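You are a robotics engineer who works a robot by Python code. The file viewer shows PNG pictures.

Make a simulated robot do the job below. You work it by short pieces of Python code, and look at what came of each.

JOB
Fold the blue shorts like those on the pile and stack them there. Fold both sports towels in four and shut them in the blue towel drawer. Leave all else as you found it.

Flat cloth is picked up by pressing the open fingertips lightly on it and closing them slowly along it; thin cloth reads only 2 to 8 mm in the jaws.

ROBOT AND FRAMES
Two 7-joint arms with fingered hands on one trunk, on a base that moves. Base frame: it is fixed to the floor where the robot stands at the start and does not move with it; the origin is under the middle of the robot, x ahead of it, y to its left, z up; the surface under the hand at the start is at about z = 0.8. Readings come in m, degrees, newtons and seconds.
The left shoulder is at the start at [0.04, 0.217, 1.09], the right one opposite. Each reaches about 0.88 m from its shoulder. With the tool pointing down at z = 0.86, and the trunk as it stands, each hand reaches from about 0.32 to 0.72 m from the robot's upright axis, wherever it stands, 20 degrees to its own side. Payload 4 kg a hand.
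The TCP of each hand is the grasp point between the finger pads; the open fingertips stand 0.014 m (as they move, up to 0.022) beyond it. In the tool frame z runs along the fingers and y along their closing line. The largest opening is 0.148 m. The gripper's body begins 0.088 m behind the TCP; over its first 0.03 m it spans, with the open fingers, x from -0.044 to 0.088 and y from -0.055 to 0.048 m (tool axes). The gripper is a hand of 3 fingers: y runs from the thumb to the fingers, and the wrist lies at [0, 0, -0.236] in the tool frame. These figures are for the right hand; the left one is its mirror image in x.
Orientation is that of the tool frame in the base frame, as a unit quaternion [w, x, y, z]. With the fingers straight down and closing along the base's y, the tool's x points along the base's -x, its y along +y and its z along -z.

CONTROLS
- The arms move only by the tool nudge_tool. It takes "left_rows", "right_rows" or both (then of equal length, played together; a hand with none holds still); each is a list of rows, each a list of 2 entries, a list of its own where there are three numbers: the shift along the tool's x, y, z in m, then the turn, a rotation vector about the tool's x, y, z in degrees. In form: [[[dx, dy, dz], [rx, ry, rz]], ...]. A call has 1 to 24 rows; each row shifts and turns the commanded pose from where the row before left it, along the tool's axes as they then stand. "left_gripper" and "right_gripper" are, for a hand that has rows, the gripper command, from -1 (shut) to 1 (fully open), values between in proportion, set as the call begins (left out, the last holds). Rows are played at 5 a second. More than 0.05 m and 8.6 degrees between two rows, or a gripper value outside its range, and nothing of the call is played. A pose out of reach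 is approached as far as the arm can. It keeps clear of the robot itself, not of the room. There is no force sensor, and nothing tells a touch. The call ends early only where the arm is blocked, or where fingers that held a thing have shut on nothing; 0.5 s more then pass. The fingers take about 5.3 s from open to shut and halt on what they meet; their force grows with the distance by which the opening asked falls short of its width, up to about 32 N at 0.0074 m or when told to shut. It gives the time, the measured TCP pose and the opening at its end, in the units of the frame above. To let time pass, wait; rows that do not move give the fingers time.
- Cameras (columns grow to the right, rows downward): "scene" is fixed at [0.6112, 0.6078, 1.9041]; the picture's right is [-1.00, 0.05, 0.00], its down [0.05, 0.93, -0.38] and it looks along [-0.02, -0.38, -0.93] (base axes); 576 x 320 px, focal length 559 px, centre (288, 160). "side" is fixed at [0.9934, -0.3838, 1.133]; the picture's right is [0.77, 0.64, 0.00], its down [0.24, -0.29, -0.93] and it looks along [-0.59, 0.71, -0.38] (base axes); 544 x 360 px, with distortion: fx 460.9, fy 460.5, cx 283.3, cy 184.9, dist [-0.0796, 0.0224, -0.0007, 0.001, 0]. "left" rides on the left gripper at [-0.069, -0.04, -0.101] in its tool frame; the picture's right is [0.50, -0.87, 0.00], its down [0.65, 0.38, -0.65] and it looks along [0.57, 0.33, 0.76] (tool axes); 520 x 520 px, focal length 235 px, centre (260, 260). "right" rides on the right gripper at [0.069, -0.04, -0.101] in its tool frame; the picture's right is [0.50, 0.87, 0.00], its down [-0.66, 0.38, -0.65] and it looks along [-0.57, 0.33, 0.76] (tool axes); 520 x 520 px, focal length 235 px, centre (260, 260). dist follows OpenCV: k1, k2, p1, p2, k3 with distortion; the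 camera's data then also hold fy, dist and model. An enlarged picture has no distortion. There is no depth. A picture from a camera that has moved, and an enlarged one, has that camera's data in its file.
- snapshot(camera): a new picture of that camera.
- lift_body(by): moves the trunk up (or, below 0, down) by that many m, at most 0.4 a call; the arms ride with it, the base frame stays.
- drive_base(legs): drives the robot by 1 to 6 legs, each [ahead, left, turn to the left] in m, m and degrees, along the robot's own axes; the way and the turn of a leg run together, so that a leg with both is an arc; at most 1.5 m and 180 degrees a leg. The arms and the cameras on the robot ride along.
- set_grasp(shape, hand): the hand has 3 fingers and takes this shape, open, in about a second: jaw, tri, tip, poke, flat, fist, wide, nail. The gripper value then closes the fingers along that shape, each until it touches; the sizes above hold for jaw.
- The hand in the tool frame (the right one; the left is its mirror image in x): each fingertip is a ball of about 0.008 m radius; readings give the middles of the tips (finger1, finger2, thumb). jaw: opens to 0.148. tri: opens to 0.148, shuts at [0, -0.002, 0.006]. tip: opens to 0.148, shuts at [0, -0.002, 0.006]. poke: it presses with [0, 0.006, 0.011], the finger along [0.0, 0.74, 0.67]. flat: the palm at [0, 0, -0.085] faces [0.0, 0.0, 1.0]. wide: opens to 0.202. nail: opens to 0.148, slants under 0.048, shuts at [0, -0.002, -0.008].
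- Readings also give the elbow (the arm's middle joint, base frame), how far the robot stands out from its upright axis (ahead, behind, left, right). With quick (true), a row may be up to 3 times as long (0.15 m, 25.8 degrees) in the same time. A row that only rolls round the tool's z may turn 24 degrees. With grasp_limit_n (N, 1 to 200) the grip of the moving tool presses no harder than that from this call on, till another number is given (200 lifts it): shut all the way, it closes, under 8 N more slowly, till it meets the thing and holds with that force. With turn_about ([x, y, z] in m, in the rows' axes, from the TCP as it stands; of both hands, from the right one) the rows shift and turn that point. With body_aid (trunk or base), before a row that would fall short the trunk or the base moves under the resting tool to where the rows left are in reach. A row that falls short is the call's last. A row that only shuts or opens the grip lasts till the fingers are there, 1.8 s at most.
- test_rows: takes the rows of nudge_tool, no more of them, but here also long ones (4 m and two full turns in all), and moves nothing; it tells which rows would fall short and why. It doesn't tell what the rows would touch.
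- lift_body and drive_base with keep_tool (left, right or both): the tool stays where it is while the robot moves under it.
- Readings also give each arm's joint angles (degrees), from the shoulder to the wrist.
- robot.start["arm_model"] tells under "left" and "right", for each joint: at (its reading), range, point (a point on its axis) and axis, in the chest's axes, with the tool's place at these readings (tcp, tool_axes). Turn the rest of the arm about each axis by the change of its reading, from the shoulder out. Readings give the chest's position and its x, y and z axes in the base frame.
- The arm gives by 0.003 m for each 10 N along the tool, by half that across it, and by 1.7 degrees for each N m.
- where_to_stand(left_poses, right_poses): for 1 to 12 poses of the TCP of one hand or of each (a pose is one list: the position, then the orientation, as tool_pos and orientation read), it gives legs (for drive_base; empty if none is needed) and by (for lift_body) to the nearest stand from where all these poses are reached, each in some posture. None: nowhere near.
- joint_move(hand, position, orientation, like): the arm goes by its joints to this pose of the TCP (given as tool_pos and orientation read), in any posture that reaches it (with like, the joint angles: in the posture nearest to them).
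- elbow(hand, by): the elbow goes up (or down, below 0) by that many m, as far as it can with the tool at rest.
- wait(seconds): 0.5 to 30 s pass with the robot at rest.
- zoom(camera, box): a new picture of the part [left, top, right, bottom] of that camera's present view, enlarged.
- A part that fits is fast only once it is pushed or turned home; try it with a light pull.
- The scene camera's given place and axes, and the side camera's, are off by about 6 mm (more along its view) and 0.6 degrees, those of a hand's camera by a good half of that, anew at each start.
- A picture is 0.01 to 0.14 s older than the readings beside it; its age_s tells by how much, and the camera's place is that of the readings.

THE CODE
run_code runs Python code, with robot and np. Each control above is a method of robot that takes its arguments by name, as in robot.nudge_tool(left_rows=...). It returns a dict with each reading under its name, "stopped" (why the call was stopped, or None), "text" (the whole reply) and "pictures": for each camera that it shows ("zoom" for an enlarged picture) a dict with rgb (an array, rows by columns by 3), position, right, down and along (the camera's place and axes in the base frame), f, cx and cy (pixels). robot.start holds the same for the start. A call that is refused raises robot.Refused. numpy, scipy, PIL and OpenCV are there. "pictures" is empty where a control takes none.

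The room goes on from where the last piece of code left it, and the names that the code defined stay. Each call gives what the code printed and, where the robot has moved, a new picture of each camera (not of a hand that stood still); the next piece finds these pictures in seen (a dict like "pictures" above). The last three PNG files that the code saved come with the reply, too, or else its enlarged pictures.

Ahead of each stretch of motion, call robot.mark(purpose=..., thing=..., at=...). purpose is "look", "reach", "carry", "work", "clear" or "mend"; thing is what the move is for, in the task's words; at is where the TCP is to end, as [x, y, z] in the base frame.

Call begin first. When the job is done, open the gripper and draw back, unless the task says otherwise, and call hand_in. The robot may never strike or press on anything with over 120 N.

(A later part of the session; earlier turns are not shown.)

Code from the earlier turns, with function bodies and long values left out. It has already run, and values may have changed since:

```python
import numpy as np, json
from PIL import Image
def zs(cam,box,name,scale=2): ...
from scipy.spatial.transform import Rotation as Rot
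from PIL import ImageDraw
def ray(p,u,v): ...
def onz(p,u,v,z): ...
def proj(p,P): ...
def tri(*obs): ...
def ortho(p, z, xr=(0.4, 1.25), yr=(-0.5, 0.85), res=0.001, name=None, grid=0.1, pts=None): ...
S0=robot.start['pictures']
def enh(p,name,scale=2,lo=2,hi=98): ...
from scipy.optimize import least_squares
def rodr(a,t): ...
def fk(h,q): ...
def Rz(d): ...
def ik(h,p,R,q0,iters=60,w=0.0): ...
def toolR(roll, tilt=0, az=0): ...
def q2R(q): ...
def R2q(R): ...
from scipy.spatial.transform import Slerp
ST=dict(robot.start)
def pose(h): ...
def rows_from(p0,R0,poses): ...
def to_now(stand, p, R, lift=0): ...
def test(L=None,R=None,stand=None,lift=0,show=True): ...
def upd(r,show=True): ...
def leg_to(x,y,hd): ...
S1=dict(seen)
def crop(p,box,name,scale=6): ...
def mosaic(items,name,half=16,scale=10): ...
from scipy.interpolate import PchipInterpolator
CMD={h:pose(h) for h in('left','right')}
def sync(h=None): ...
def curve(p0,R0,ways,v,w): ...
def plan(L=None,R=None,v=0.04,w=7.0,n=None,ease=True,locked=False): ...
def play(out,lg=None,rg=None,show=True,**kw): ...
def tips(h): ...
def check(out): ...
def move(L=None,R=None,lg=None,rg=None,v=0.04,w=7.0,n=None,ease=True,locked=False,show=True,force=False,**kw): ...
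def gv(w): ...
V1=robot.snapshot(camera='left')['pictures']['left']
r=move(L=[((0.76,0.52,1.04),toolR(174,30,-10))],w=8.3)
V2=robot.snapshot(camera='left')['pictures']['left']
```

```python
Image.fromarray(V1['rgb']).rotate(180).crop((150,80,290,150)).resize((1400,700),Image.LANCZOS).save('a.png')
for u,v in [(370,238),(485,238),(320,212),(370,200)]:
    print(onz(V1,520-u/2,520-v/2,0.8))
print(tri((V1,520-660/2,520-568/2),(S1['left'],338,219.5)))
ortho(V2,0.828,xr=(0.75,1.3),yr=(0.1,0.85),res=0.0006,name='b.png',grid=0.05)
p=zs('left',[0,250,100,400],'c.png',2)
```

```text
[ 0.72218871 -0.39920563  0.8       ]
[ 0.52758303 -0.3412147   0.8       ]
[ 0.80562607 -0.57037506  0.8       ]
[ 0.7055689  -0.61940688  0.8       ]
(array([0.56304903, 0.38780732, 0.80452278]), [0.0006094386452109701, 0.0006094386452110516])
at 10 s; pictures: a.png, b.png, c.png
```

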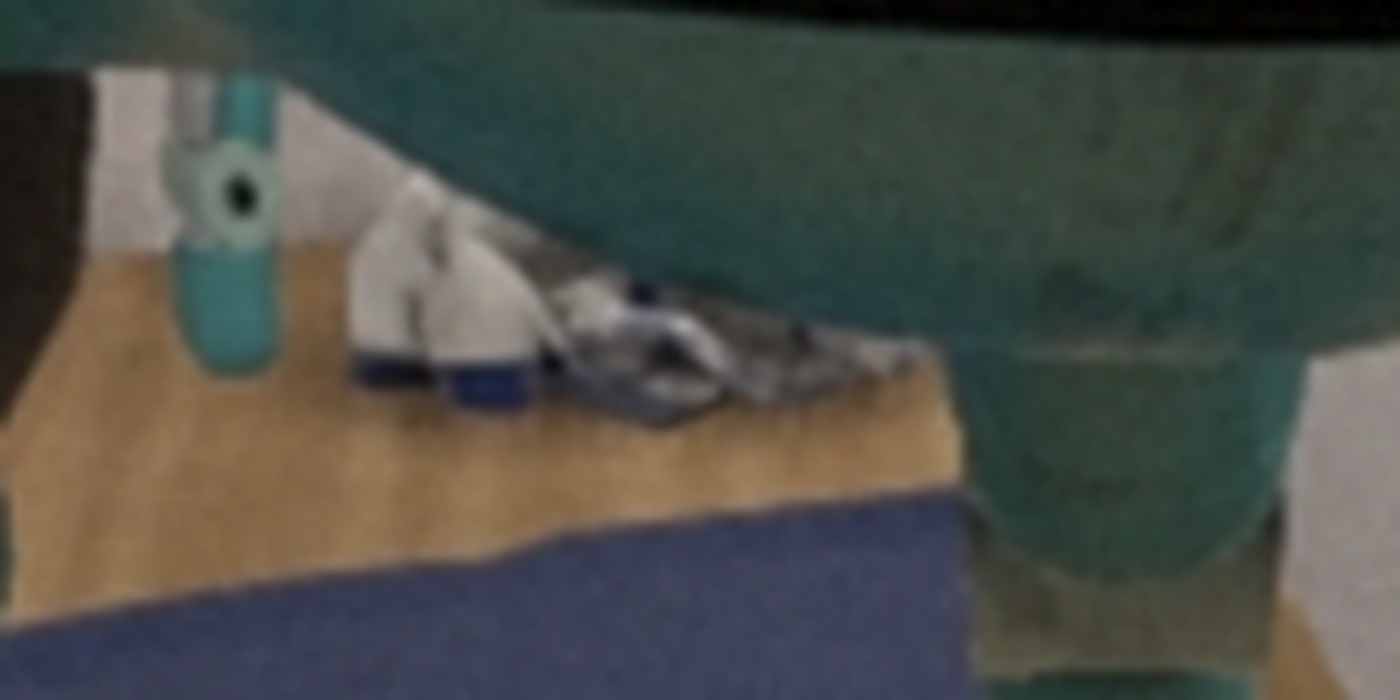

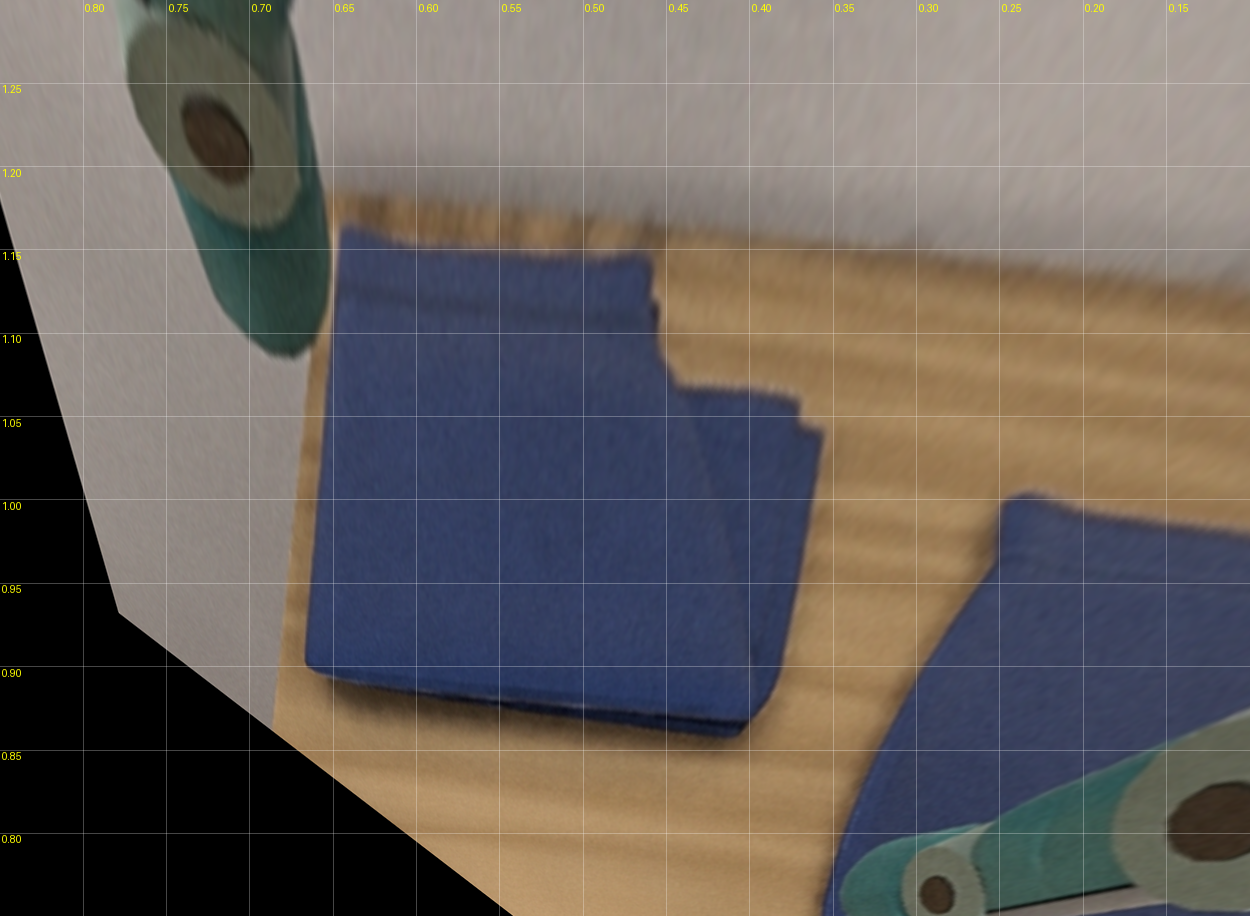

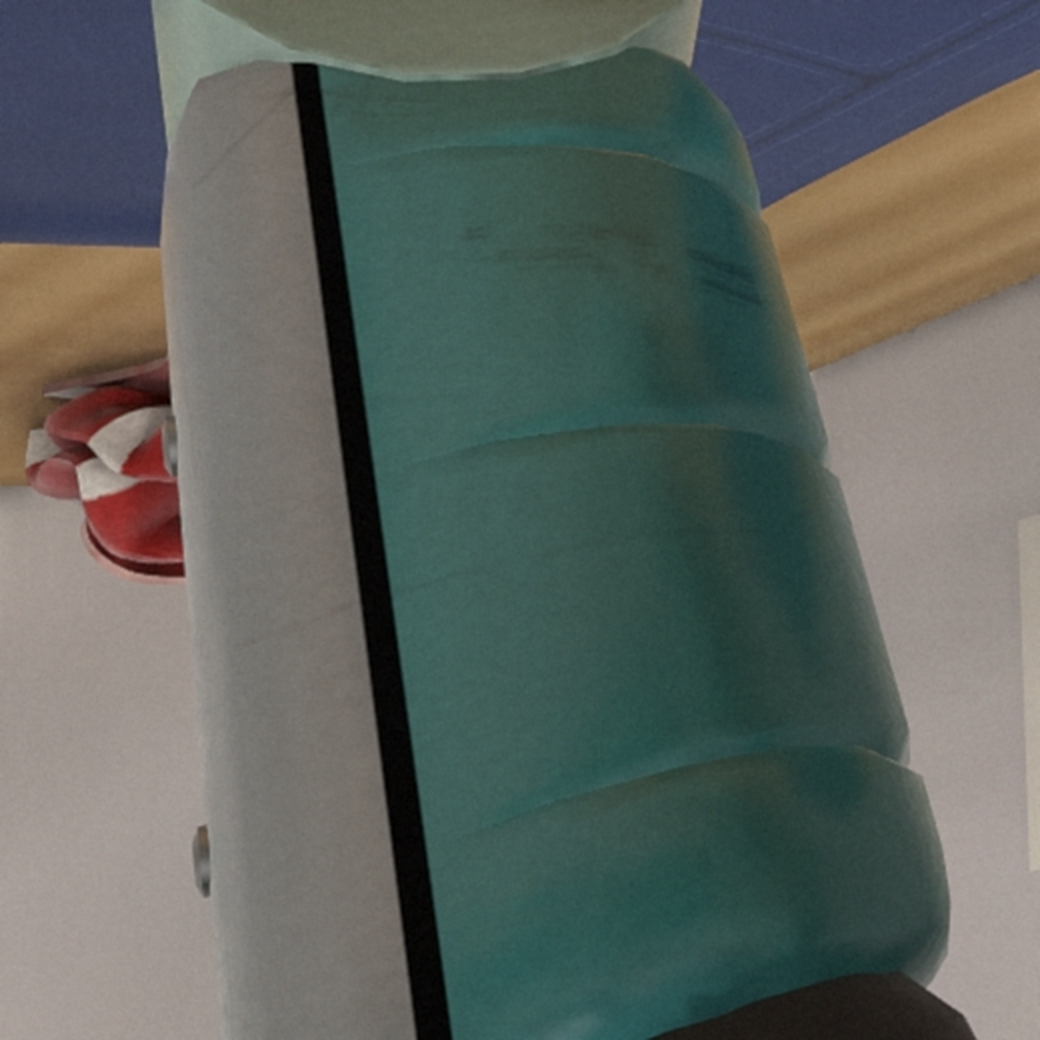

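```python
H0=np.array([0.563,0.388]);sH=np.array([0.977,-0.21]);mH=np.array([-0.21,-0.977])
cH=H0+0.042*sH+0.004*mH
print(cH)
robot.mark(purpose='reach',thing='blue shorts',at=[cH[0],cH[1],0.82])
r=move(R=[((0.625,0.27,0.92),toolR(34)),((cH[0],cH[1],0.85),toolR(48))],rg=gv(0.052),v=0.03)
print(ST['right_fingertips'])
```

```text
[0.603194 0.375272]
right hand would fall short: row 12, 13, 14, 15 (row 12: joint 2 at its end (1 is at the shoulder); short by 0.026 m and 3.0 degrees; no clear posture reaches the last pose from here; it does with the base 0.0 m ahead and 0.1 to the left; it does with the tool turned by [30.0, 2.0, 0.0] degrees about the base axes; with body_aid the robot looks for a place from which the rows are in reach)
right fingertips at the last pose, as now bent (base frame): [[0.524, 0.349, 0.845], [0.619, 0.455, 0.845], [0.663, 0.32, 0.845]]
Traceback (most recent call last):
  File "code13", line 6, in <module>
    r=move(R=[((0.625,0.27,0.92),toolR(34)),((cH[0],cH[1],0.85),toolR(48))],rg=gv(0.052),v=0.03)
  File "code11", line 60, in move
    if not check(out) and not force: raise RuntimeError('not reachable')
                                     ^^^^^^^^^^^^^^^^^^^^^^^^^^^^^^^^^^^
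RuntimeError: not reachable
at 10 s; pictures: scene, side
```

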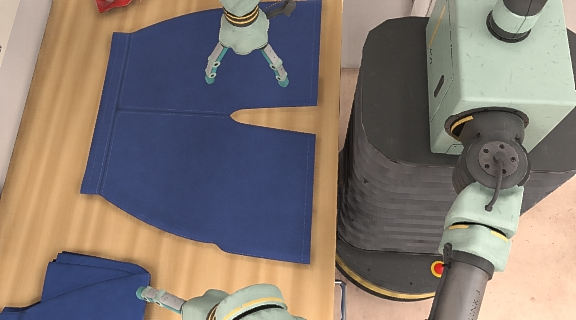

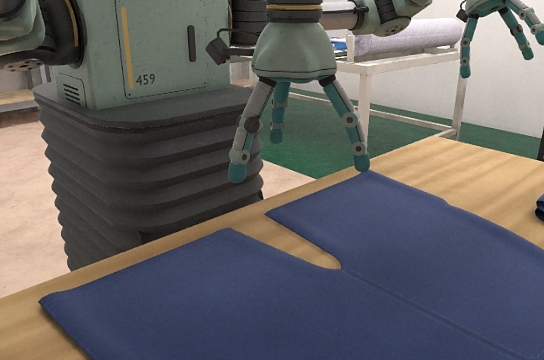

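```python
def bear(p,u,v):
    o,d=ray(p,u,v);return o[:2],d[:2]/np.linalg.norm(d[:2])
def inter(a,b):
    t=np.linalg.solve(np.c_[a[1],-b[1]],b[0]-a[0]);return a[0]+t[0]*a[1]
print(inter(bear(S0['side'],543,140),bear(S1['left'],8,280)))
print(inter(bear(S0['side'],543,140),bear(S0['right'],500,395)),inter(bear(S0['right'],500,395),bear(S1['left'],8,280)))
for st in [(0.232,0.2,-6),(0.235,0.23,-6),(0.225,0.16,0)]:
    for roll in (48,168):
        print(st,roll);test(R=[((0.625,0.27,0.92),toolR(roll*0.7)),((cH[0],cH[1],0.85),toolR(roll)),((cH[0],cH[1],0.814),toolR(roll))],stand=st)
```

```text
[0.75372758 1.13276728]
[0.75211747 1.14295552] [0.75429603 1.15015891]
(0.232, 0.2, -6) 48
every row is in reach
right fingertips at the last pose, as now bent (base frame): [[0.513, 0.251, 0.809], [0.607, 0.357, 0.809], [0.652, 0.222, 0.809]]
(0.232, 0.2, -6) 168
every row is in reach
right fingertips at the last pose, as now bent (base frame): [[0.652, 0.222, 0.809], [0.513, 0.251, 0.809], [0.607, 0.356, 0.809]]
(0.235, 0.23, -6) 48
every row is in reach
right fingertips at the last pose, as now bent (base frame): [[0.51, 0.221, 0.809], [0.605, 0.327, 0.809], [0.649, 0.192, 0.809]]
(0.235, 0.23, -6) 168
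every row is in reach
right fingertips at the last pose, as now bent (base frame): [[0.649, 0.192, 0.809], [0.51, 0.221, 0.809], [0.605, 0.327, 0.809]]
(0.225, 0.16, 0) 48
every row is in reach
right fingertips at the last pose, as now bent (base frame): [[0.538, 0.258, 0.809], [0.643, 0.354, 0.809], [0.673, 0.215, 0.809]]
(0.225, 0.16, 0) 168
every row is in reach
right fingertips at the last pose, as now bent (base frame): [[0.673, 0.215, 0.809], [0.538, 0.258, 0.809], [0.643, 0.354, 0.809]]
at 10 s; pictures: scene, side
```

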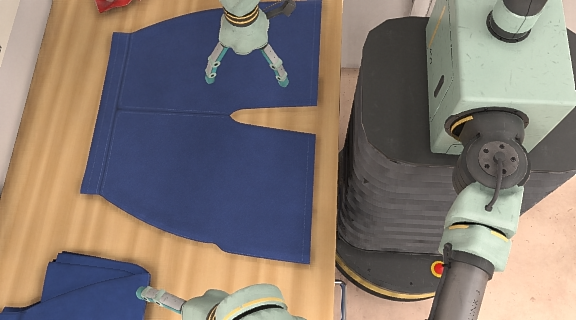

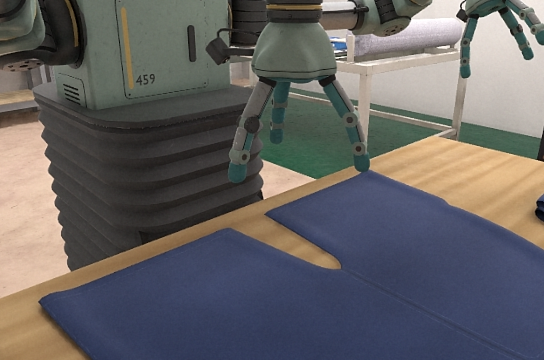

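```python
def drive(x,y,hd,**kw):
    r=upd(robot.drive_base(legs=[leg_to(x,y,hd)],**kw));sync();return r
robot.mark(purpose='reach',thing='blue shorts',at=[cH[0],cH[1],0.82])
drive(0.232,0.2,-6)
r=move(R=[((0.625,0.30,0.915),toolR(34)),((cH[0],cH[1],0.85),toolR(48))],rg=gv(0.052),v=0.03)
print(ST['right_fingertips'])
```

```text
stopped None t 11.5 base [0.2337, 0.2008, -5.9] chest z 1.0893
  left [0.7706, 0.6177, 1.0416] z [ 0.49 -0.09 -0.87] w 0.148 q [85.2, 76.4, -52.9, 104.0, -133.0, 114.7, 77.0] elb [0.44, 0.749, 1.099]
  right [0.6768, 0.1125, 0.9594] z [ 0.  0. -1.] w 0.148 q [112.0, 19.7, -99.8, 102.5, -101.5, 100.7, 138.8] elb [0.569, -0.147, 1.218]
stopped None t 15.2 base [0.2337, 0.2008, -5.9] chest z 1.0893
  left [0.7707, 0.6189, 1.0409] z [ 0.49 -0.09 -0.86] w 0.148 q [85.3, 76.3, -53.0, 104.0, -133.1, 114.9, 77.1] elb [0.441, 0.748, 1.099]
  right [0.6024, 0.3752, 0.8515] z [-0. -0. -1.] w 0.0515 q [101.5, -20.1, -101.7, 83.1, -103.9, 90.6, 110.1] elb [0.591, 0.1, 1.151]
  err right [-0.8 -0.1  1.5] deg 0.4 tips [[0.5708, 0.3645, 0.8454], [0.609, 0.408, 0.8462], [0.6269, 0.3519, 0.8448]]
[[0.0292, 0.0161, 0.0062], [-0.0287, 0.0172, 0.0052], [0.0007, -0.0338, 0.0066]]
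at 15 s; pictures: scene, right, left, side
```

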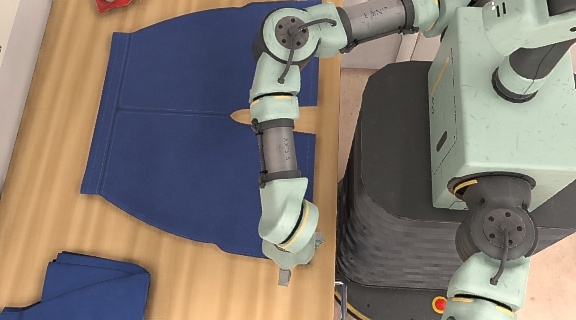

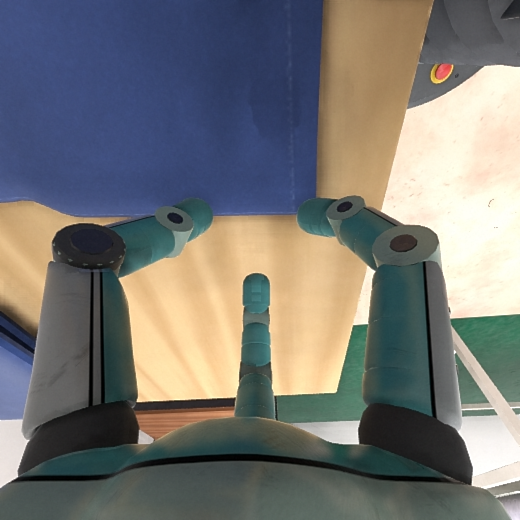

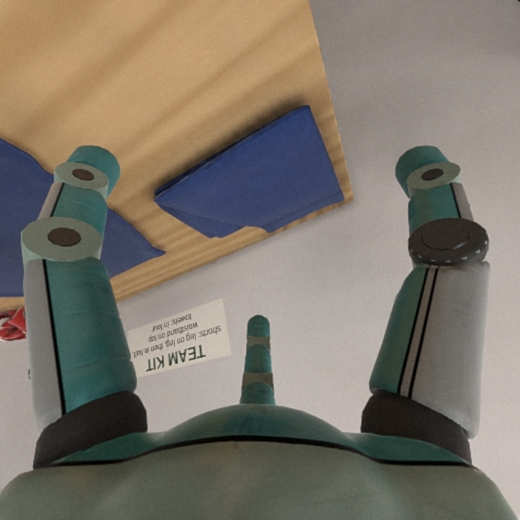

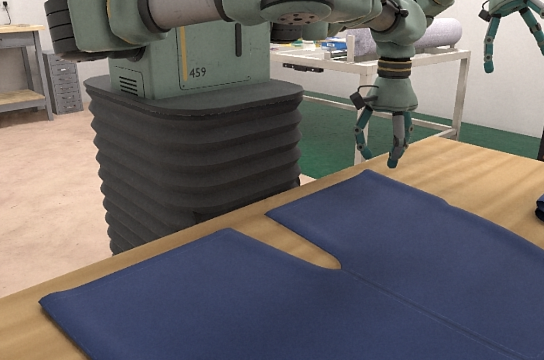

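```python
ortho(seen['right'],0.805,xr=(0.5,0.75),yr=(0.25,0.5),res=0.0003,name='a.png',grid=0.05,pts=tips('right'))
r=move(R=[((cH[0],cH[1],0.818),toolR(48))],v=0.012)
r=move(R=[((cH[0],cH[1],0.8135),toolR(48))],n=2)
print(ST['right_fingertips'])
p=zs('right',[150,130,370,350],'b.png',1.6)
p=zs('side',[330,120,450,200],'c.png',2)
```

```text
stopped None t 16.3 base [0.2337, 0.2008, -5.9] chest z 1.0893
  left [0.7707, 0.619, 1.0409] z [ 0.49 -0.09 -0.86] w 0.148 q [85.3, 76.3, -53.0, 104.0, -133.1, 114.9, 77.1] elb [0.441, 0.748, 1.099]
  right [0.602, 0.3754, 0.8195] z [-0. -0. -1.] w 0.0515 q [98.1, -20.7, -104.3, 82.8, -105.9, 88.1, 111.7] elb [0.594, 0.103, 1.129]
  err right [-1.2  0.1  1.5] deg 0.4 tips [[0.5704, 0.3647, 0.8134], [0.6086, 0.4082, 0.8142], [0.6265, 0.3521, 0.8128]]
stopped None t 16.8 base [0.2337, 0.2008, -5.9] chest z 1.0894
  left [0.7705, 0.6189, 1.0411] z [ 0.49 -0.09 -0.86] w 0.148 q [85.3, 76.3, -53.0, 104.0, -133.1, 114.9, 77.1] elb [0.441, 0.748, 1.099]
  right [0.602, 0.3755, 0.8171] z [-0. -0. -1.] w 0.0515 q [97.8, -20.8, -104.6, 82.7, -106.0, 87.9, 111.8] elb [0.594, 0.103, 1.128]
  err right [-1.2  0.2  3.6] deg 0.4 tips [[0.5704, 0.3648, 0.811], [0.6086, 0.4083, 0.8118], [0.6265, 0.3522, 0.8104]]
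[[0.0292, 0.0161, 0.0062], [-0.0287, 0.0172, 0.0052], [0.0007, -0.0338, 0.0066]]
at 17 s; pictures: scene, right, side, a.png, b.png, c.png
```

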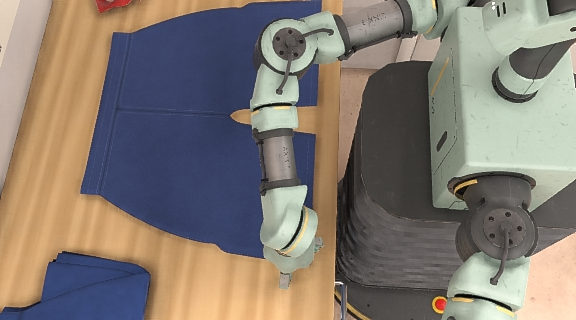

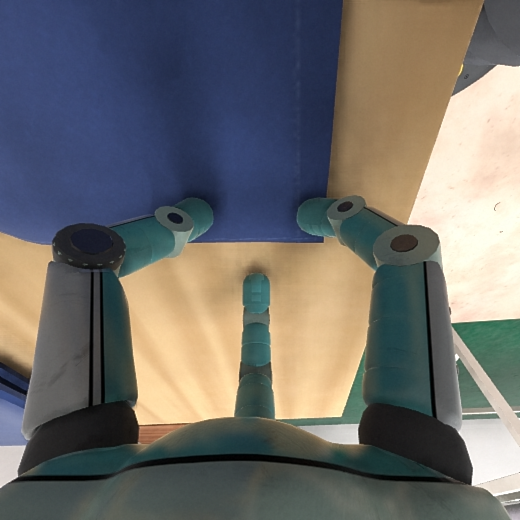

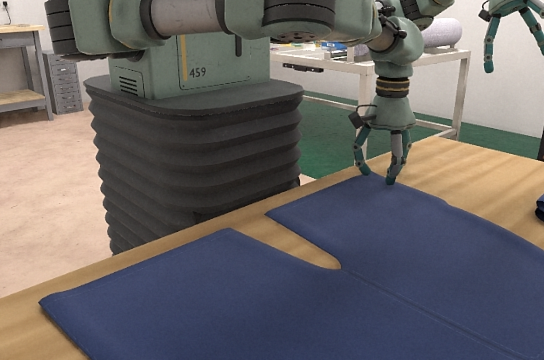

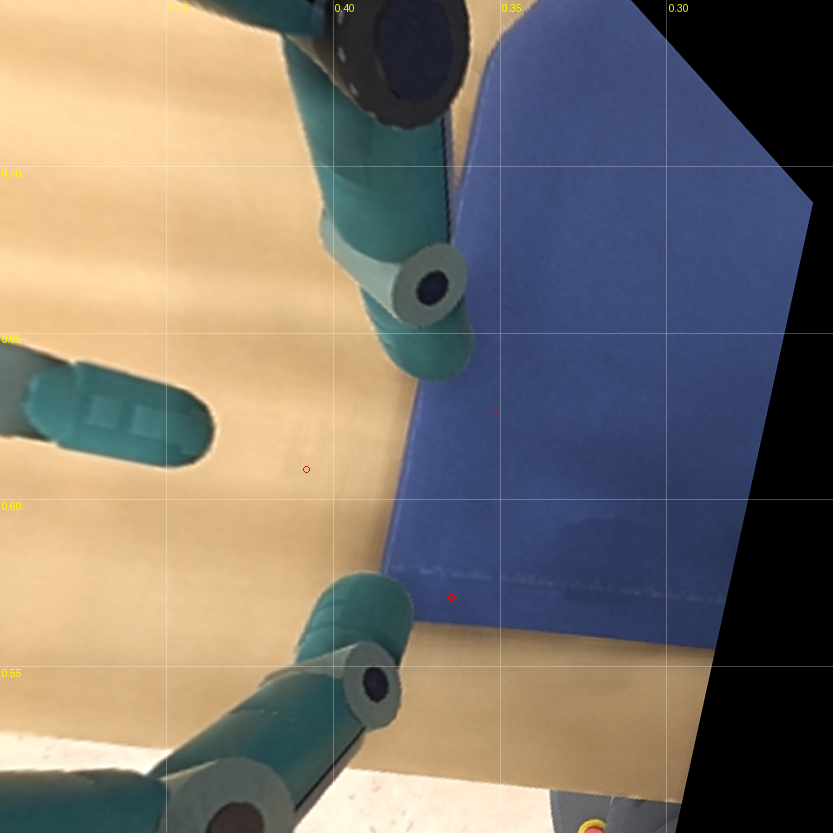

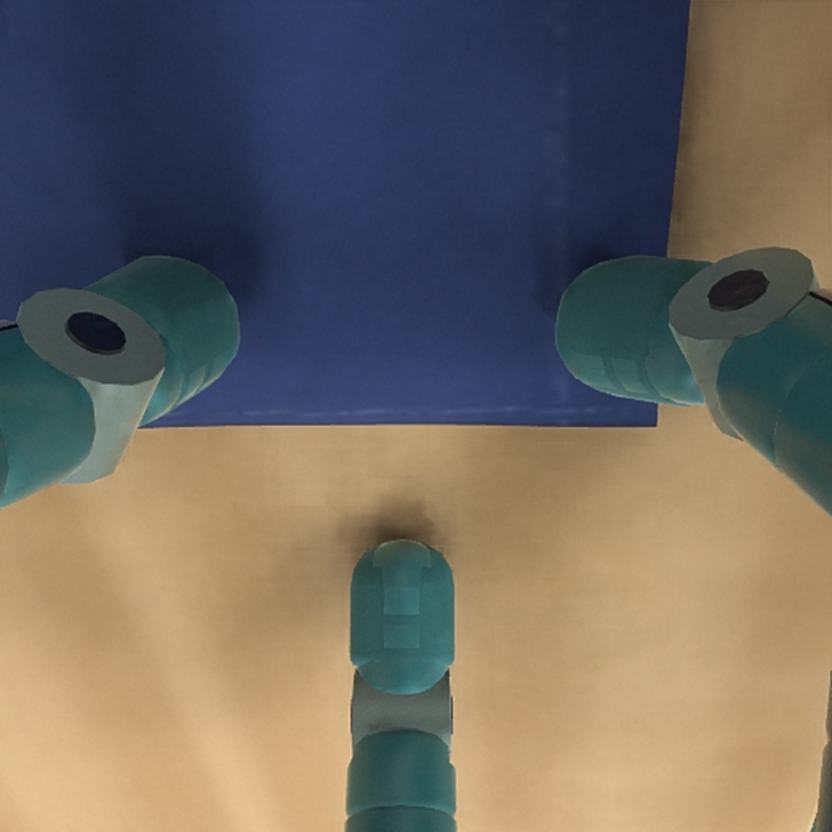

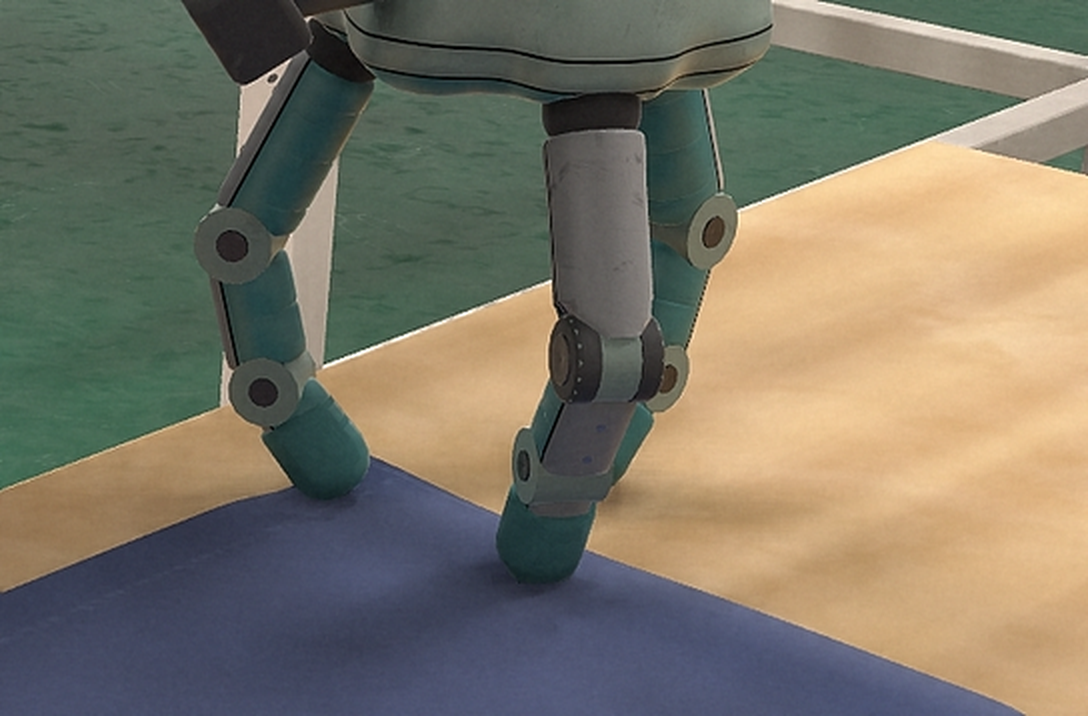

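```python
Z0=[[0,0,0],[0,0,0]]
def grip(lg=None,rg=None,n=1,show=True,**kw):
    a=dict(kw)
    if lg is not None: a['left_rows']=[Z0]*n;a['left_gripper']=float(lg)
    if rg is not None: a['right_rows']=[Z0]*n;a['right_gripper']=float(rg)
    r=upd(robot.nudge_tool(**a),show)
    if show:
        for h in('left','right'):
            if h+'_rows' in a: print('  tips',h,ST[h+'_fingertips'],'err',((pose(h)[0]-CMD[h][0])*1000).round(1))
    return r
robot.mark(purpose='work',thing='blue shorts',at=[cH[0],cH[1],0.8135])
r=grip(rg=-1,n=1)
p=zs('right',[150,130,370,350],'b.png',1.6)
p=zs('side',[330,120,450,200],'c.png',2)
```

```text
stopped None t 19.6 base [0.2338, 0.2008, -5.9] chest z 1.0893
  left [0.7706, 0.6188, 1.041] z [ 0.49 -0.09 -0.86] w 0.148 q [85.3, 76.3, -53.0, 104.0, -133.1, 114.9, 77.1] elb [0.441, 0.748, 1.099]
  right [0.6027, 0.3751, 0.8162] z [-0. -0. -1.] w 0.0061 q [97.7, -20.8, -104.7, 82.6, -106.1, 87.9, 111.8] elb [0.594, 0.104, 1.127]
  tips right [[0.0062, 0.0033, 0.0042], [-0.003, 0.003, 0.006], [-0.0002, -0.012, 0.0051]] err [-0.5 -0.2  2.7]
at 20 s; pictures: scene, right, side, b.png, c.png
```

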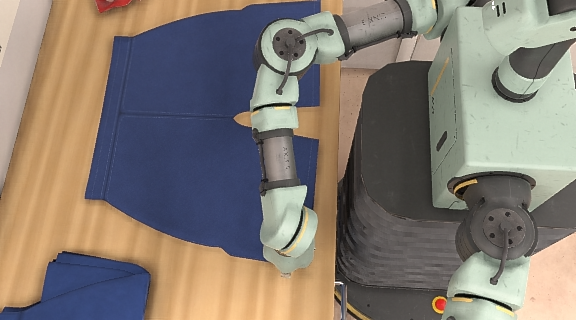

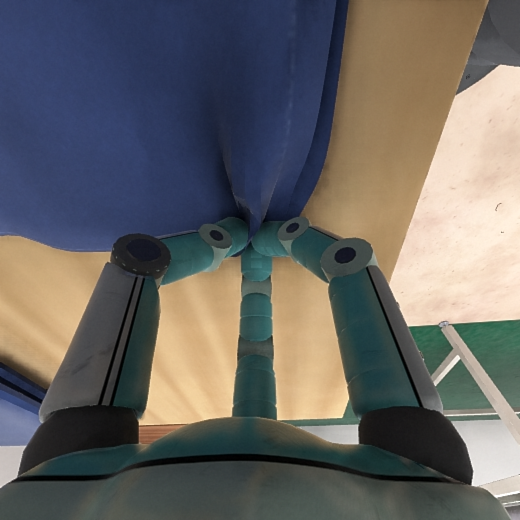

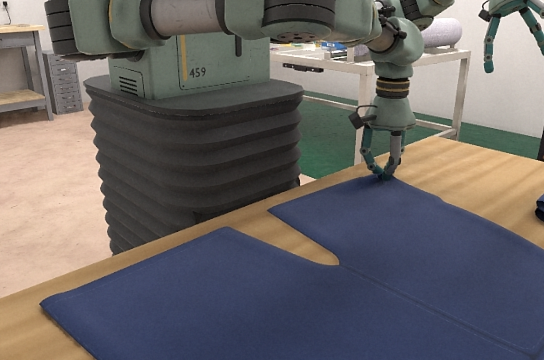

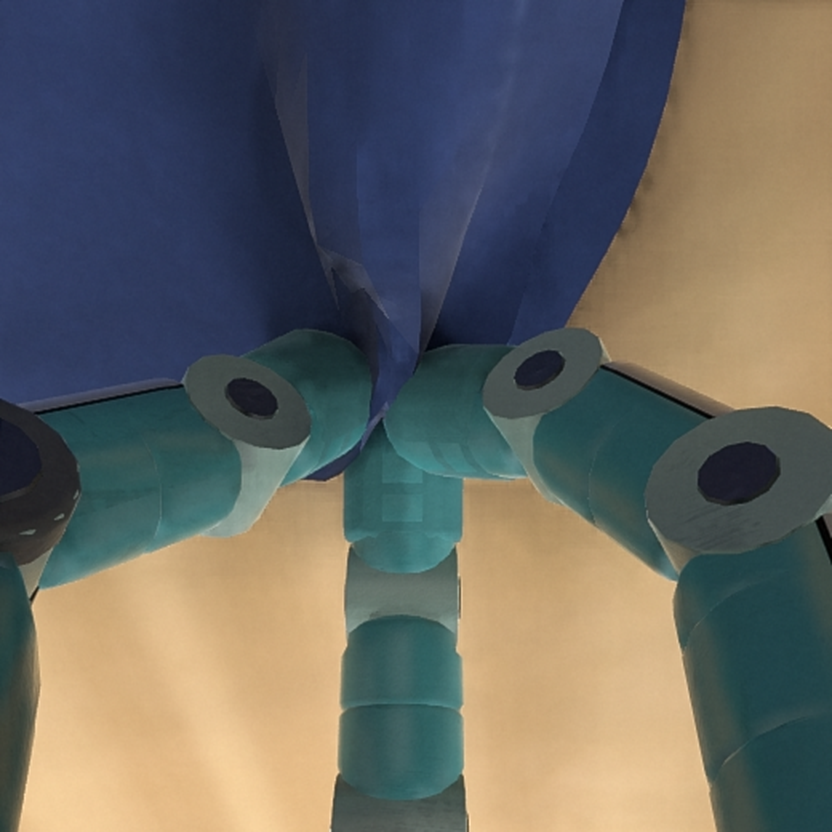

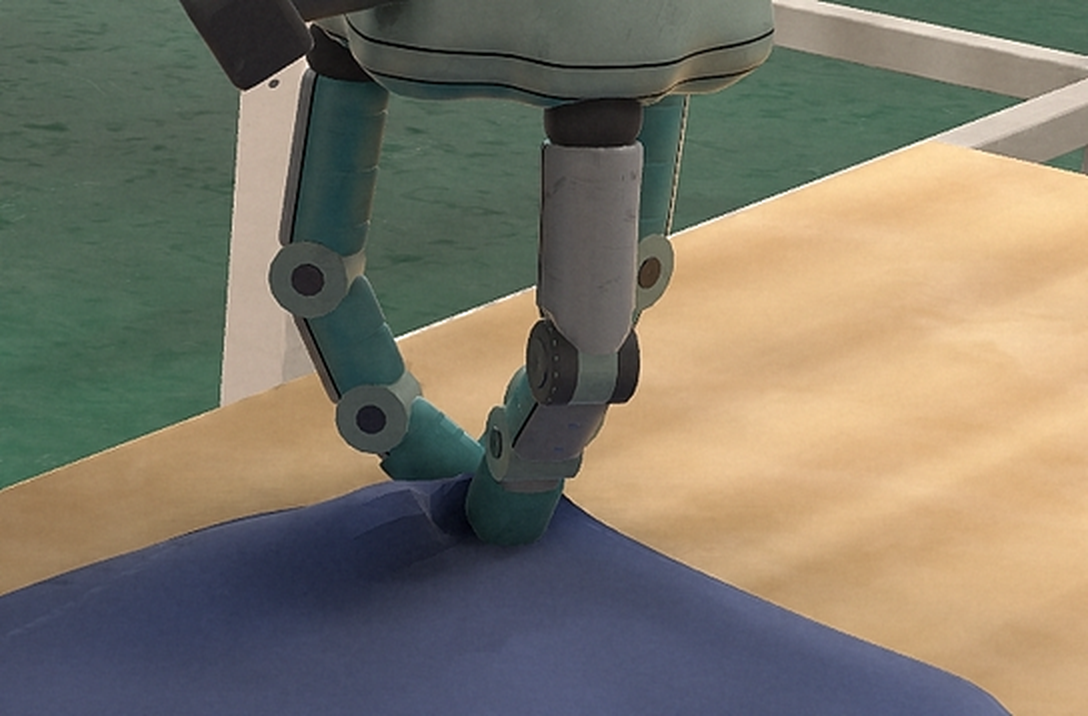

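```python
robot.mark(purpose='work',thing='blue shorts',at=[0.595,0.26,0.875])
r=move(R=[((0.603,0.365,0.85),toolR(48,6,84)),((0.598,0.27,0.885),toolR(48,30,84))],v=0.018,w=5)
p=zs('side',[250,80,544,280],'c.png',2)
```

```text
stopped None t 22.0 base [0.2337, 0.2008, -5.9] chest z 1.0893
  left [0.7707, 0.6194, 1.0408] z [ 0.49 -0.09 -0.87] w 0.148 q [85.1, 76.5, -52.9, 103.8, -132.9, 114.6, 76.9] elb [0.44, 0.749, 1.099]
  right [0.5962, 0.2704, 0.8866] z [ 0.05  0.49 -0.87] w 0.0058 q [92.2, 15.9, -91.8, 122.2, -117.5, 69.6, 125.9] elb [0.6, -0.126, 1.103]
  err right [-1.8  0.4  1.6] deg 0.2 tips [[0.5899, 0.2705, 0.8814], [0.5962, 0.2771, 0.8835], [0.6056, 0.2659, 0.8787]]
at 22 s; pictures: scene, right, side, c.png
```

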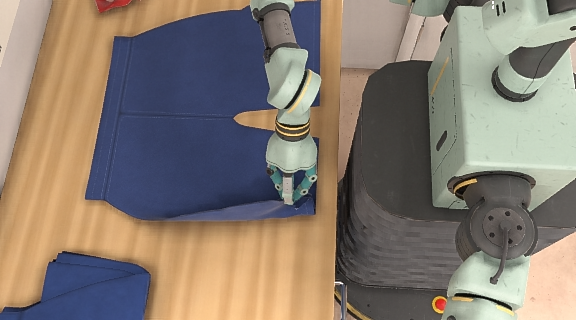

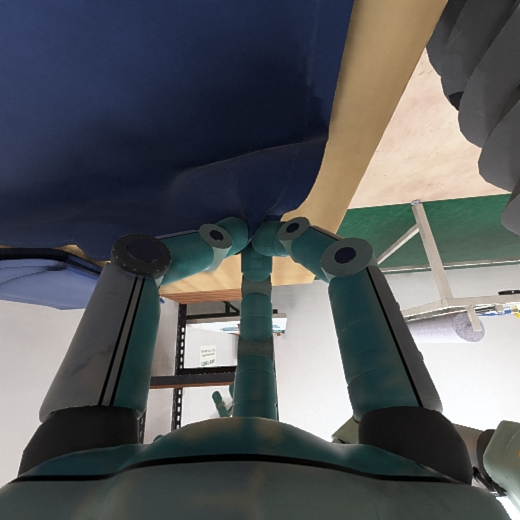

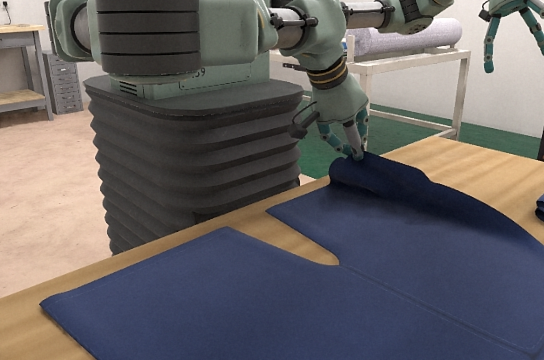

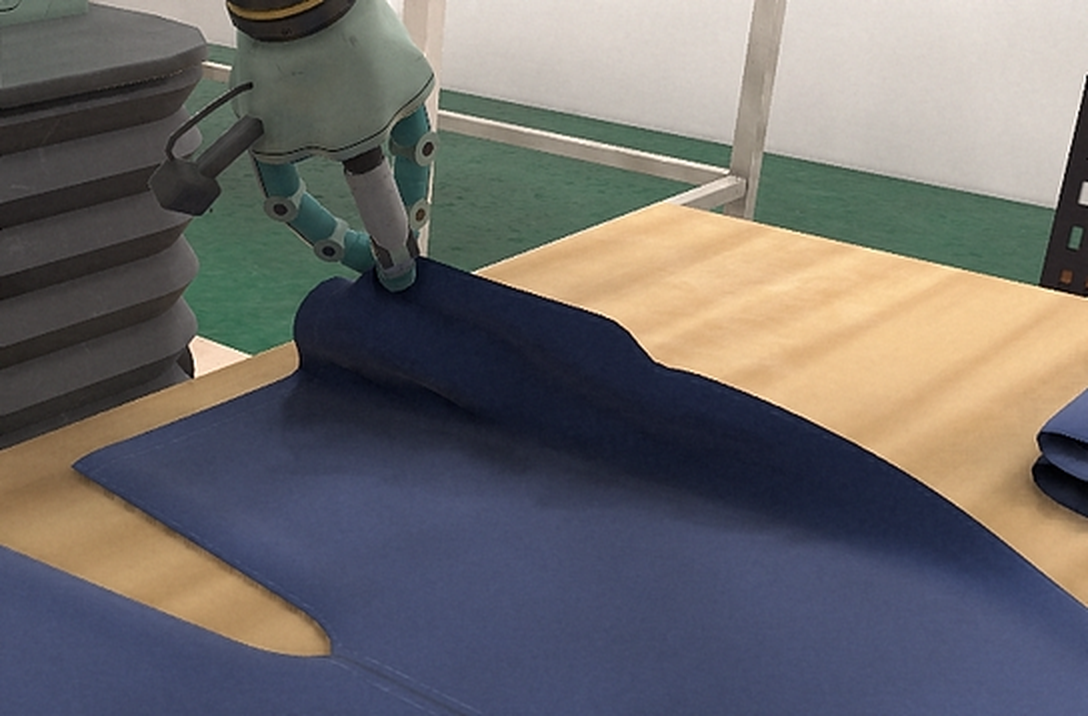

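```python
def tips_of(pos,q,ft): return np.array(pos)+np.array(ft)@q2R(q).T
s=robot.start
tR0=tips_of(s['right_tool_pos'],s['right_orientation'],s['right_fingertips']);tL0=tips_of(s['left_tool_pos'],s['left_orientation'],s['left_fingertips'])
tR1=tips_of([0.6661,0.0129,0.9597],[0,0.05,0.999,0],s['right_fingertips']);tL1=tips_of([0.6644,0.4245,0.9356],[0,0.049,0.999,-0.002],s['left_fingertips'])
items=[]
for p,T in((S0['scene'],tR0[:2]),(S0['scene'],tL0[:2]),(S1['scene'],tR1[:2]),(S1['scene'],tL1[:1]),(S0['side'],tR0),(S0['side'],tL0),(S1['side'],tR1),(S1['side'],tL1)):
    for t in T: items.append((p,*proj(p,t)))
TT=np.vstack([tR0[:2],tL0[:2],tR1[:2],tL1[:1],tR0,tL0,tR1,tL1])
mosaic(items,'a.png',half=14,scale=9)
p=zs('right',[180,330,240,390],'b.png',1)
Image.open('b.png').rotate(180).save('b.png')
```

```text
at 22 s; pictures: a.png, b.png
```

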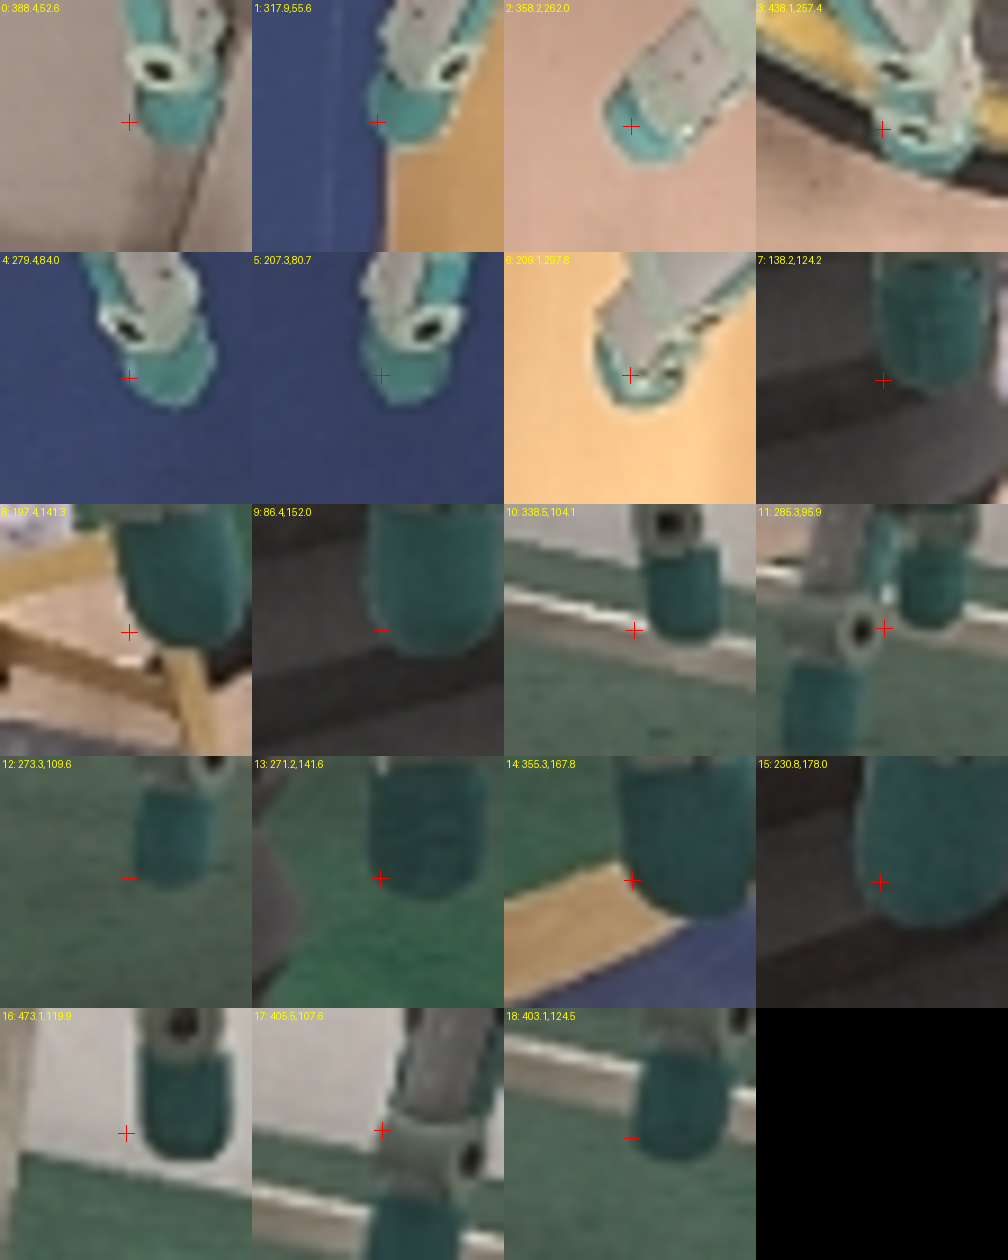

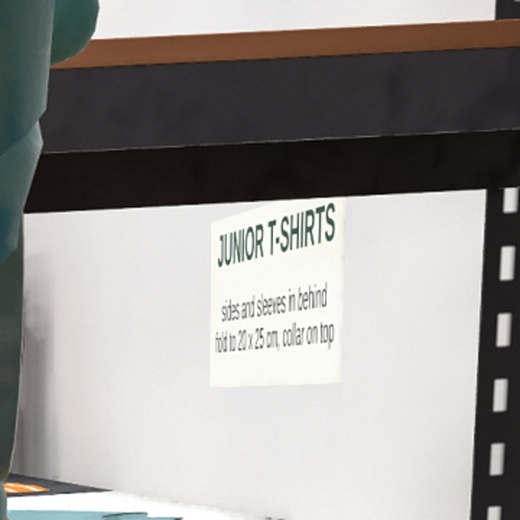

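```python
off={0:(5.3,-1.3),1:(3.6,-1.7),2:(1.9,-.7),3:(4.9,0),4:(4.6,-1.6),5:(2.7,-1.4),6:(1,-1.2),7:(5.2,-4.4),8:(6.3,-4.4),9:(6,-4.2),10:(5.7,-2.7),11:(5.3,-3.1),12:(4.6,-2.8),13:(5.2,-3.9),14:(7,-3.3),15:(6.1,-3.6),16:(6.7,-1.8),18:(5.4,-2.2)}
obs={'scene':[],'side':[]}
for i,o in off.items(): obs['scene' if i<7 else 'side'].append((TT[i],np.array(items[i][1:])+o))
obs['scene']+=[((0.7194,0.0481,0.8065),(230,115.5)),((0.5359,0.1029,0.8047),(315.6,134.3)),((0.563,0.3878,0.8045),(310,264))]
obs['side']+=[((0.7194,0.0481,0.8065),(341,269)),((0.5359,0.1029,0.8047),(264,214.5))]
def corr(p,x):
    M=Rot.from_rotvec(x[3:]).as_matrix();q=dict(p)
    q['position']=p['position']+x[:3]
    for k in('right','down','along'): q[k]=M@p[k]
    return q
CAL={}
for c in obs:
    P=np.array([o[0] for o in obs[c]]);U=np.array([o[1] for o in obs[c]])
    f=lambda x:np.r_[((proj(corr(S0[c],x),P)-U)/0.6).ravel(),x[:3]/0.006,x[3:]/0.01]
    so=least_squares(f,np.zeros(6));CAL[c]=so.x;print(c,so.x.round(4),np.abs(so.fun[:-6]*0.6).max().round(2),(so.fun[:-6]*0.6).std().round(2))
def snap(c):
    p=robot.snapshot(camera=c)['pictures'][c]
    return corr(p,CAL[c]) if c in CAL else p
def zm(c,box):
    p=robot.zoom(camera=c,box=box)['pictures']['zoom']
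    return corr(p,CAL[c]) if c in CAL else p
sc=snap('scene');sd=snap('side');sc0=corr(S0['scene'],CAL['scene'])
print('table edge',[onz(sc0,u,v,0.8).round(4) for u,v in[(340.7,70),(334.3,280)]])
ortho(sc,0.805,xr=(0.0,1.25),yr=(-0.35,0.55),res=0.001,name='a.png')
ortho(sc,0.885,xr=(0.0,0.6),yr=(-0.15,0.5),res=0.0007,name='b.png',grid=0.05)
ortho(sd,0.885,xr=(0.0,0.6),yr=(-0.15,0.5),res=0.0007,name='c.png',grid=0.05)
```

```text
scene [-0.0077  0.0055 -0.0075 -0.0055 -0.0105  0.009 ] 1.75 0.77
side [-0.0046 -0.0011 -0.0028 -0.0006 -0.0053  0.0077] 0.91 0.43
table edge [array([ 0.4683, -0.0556,  0.8   ]), array([0.5171, 0.4168, 0.8   ])]
at 22 s; pictures: a.png, b.png, c.png
```

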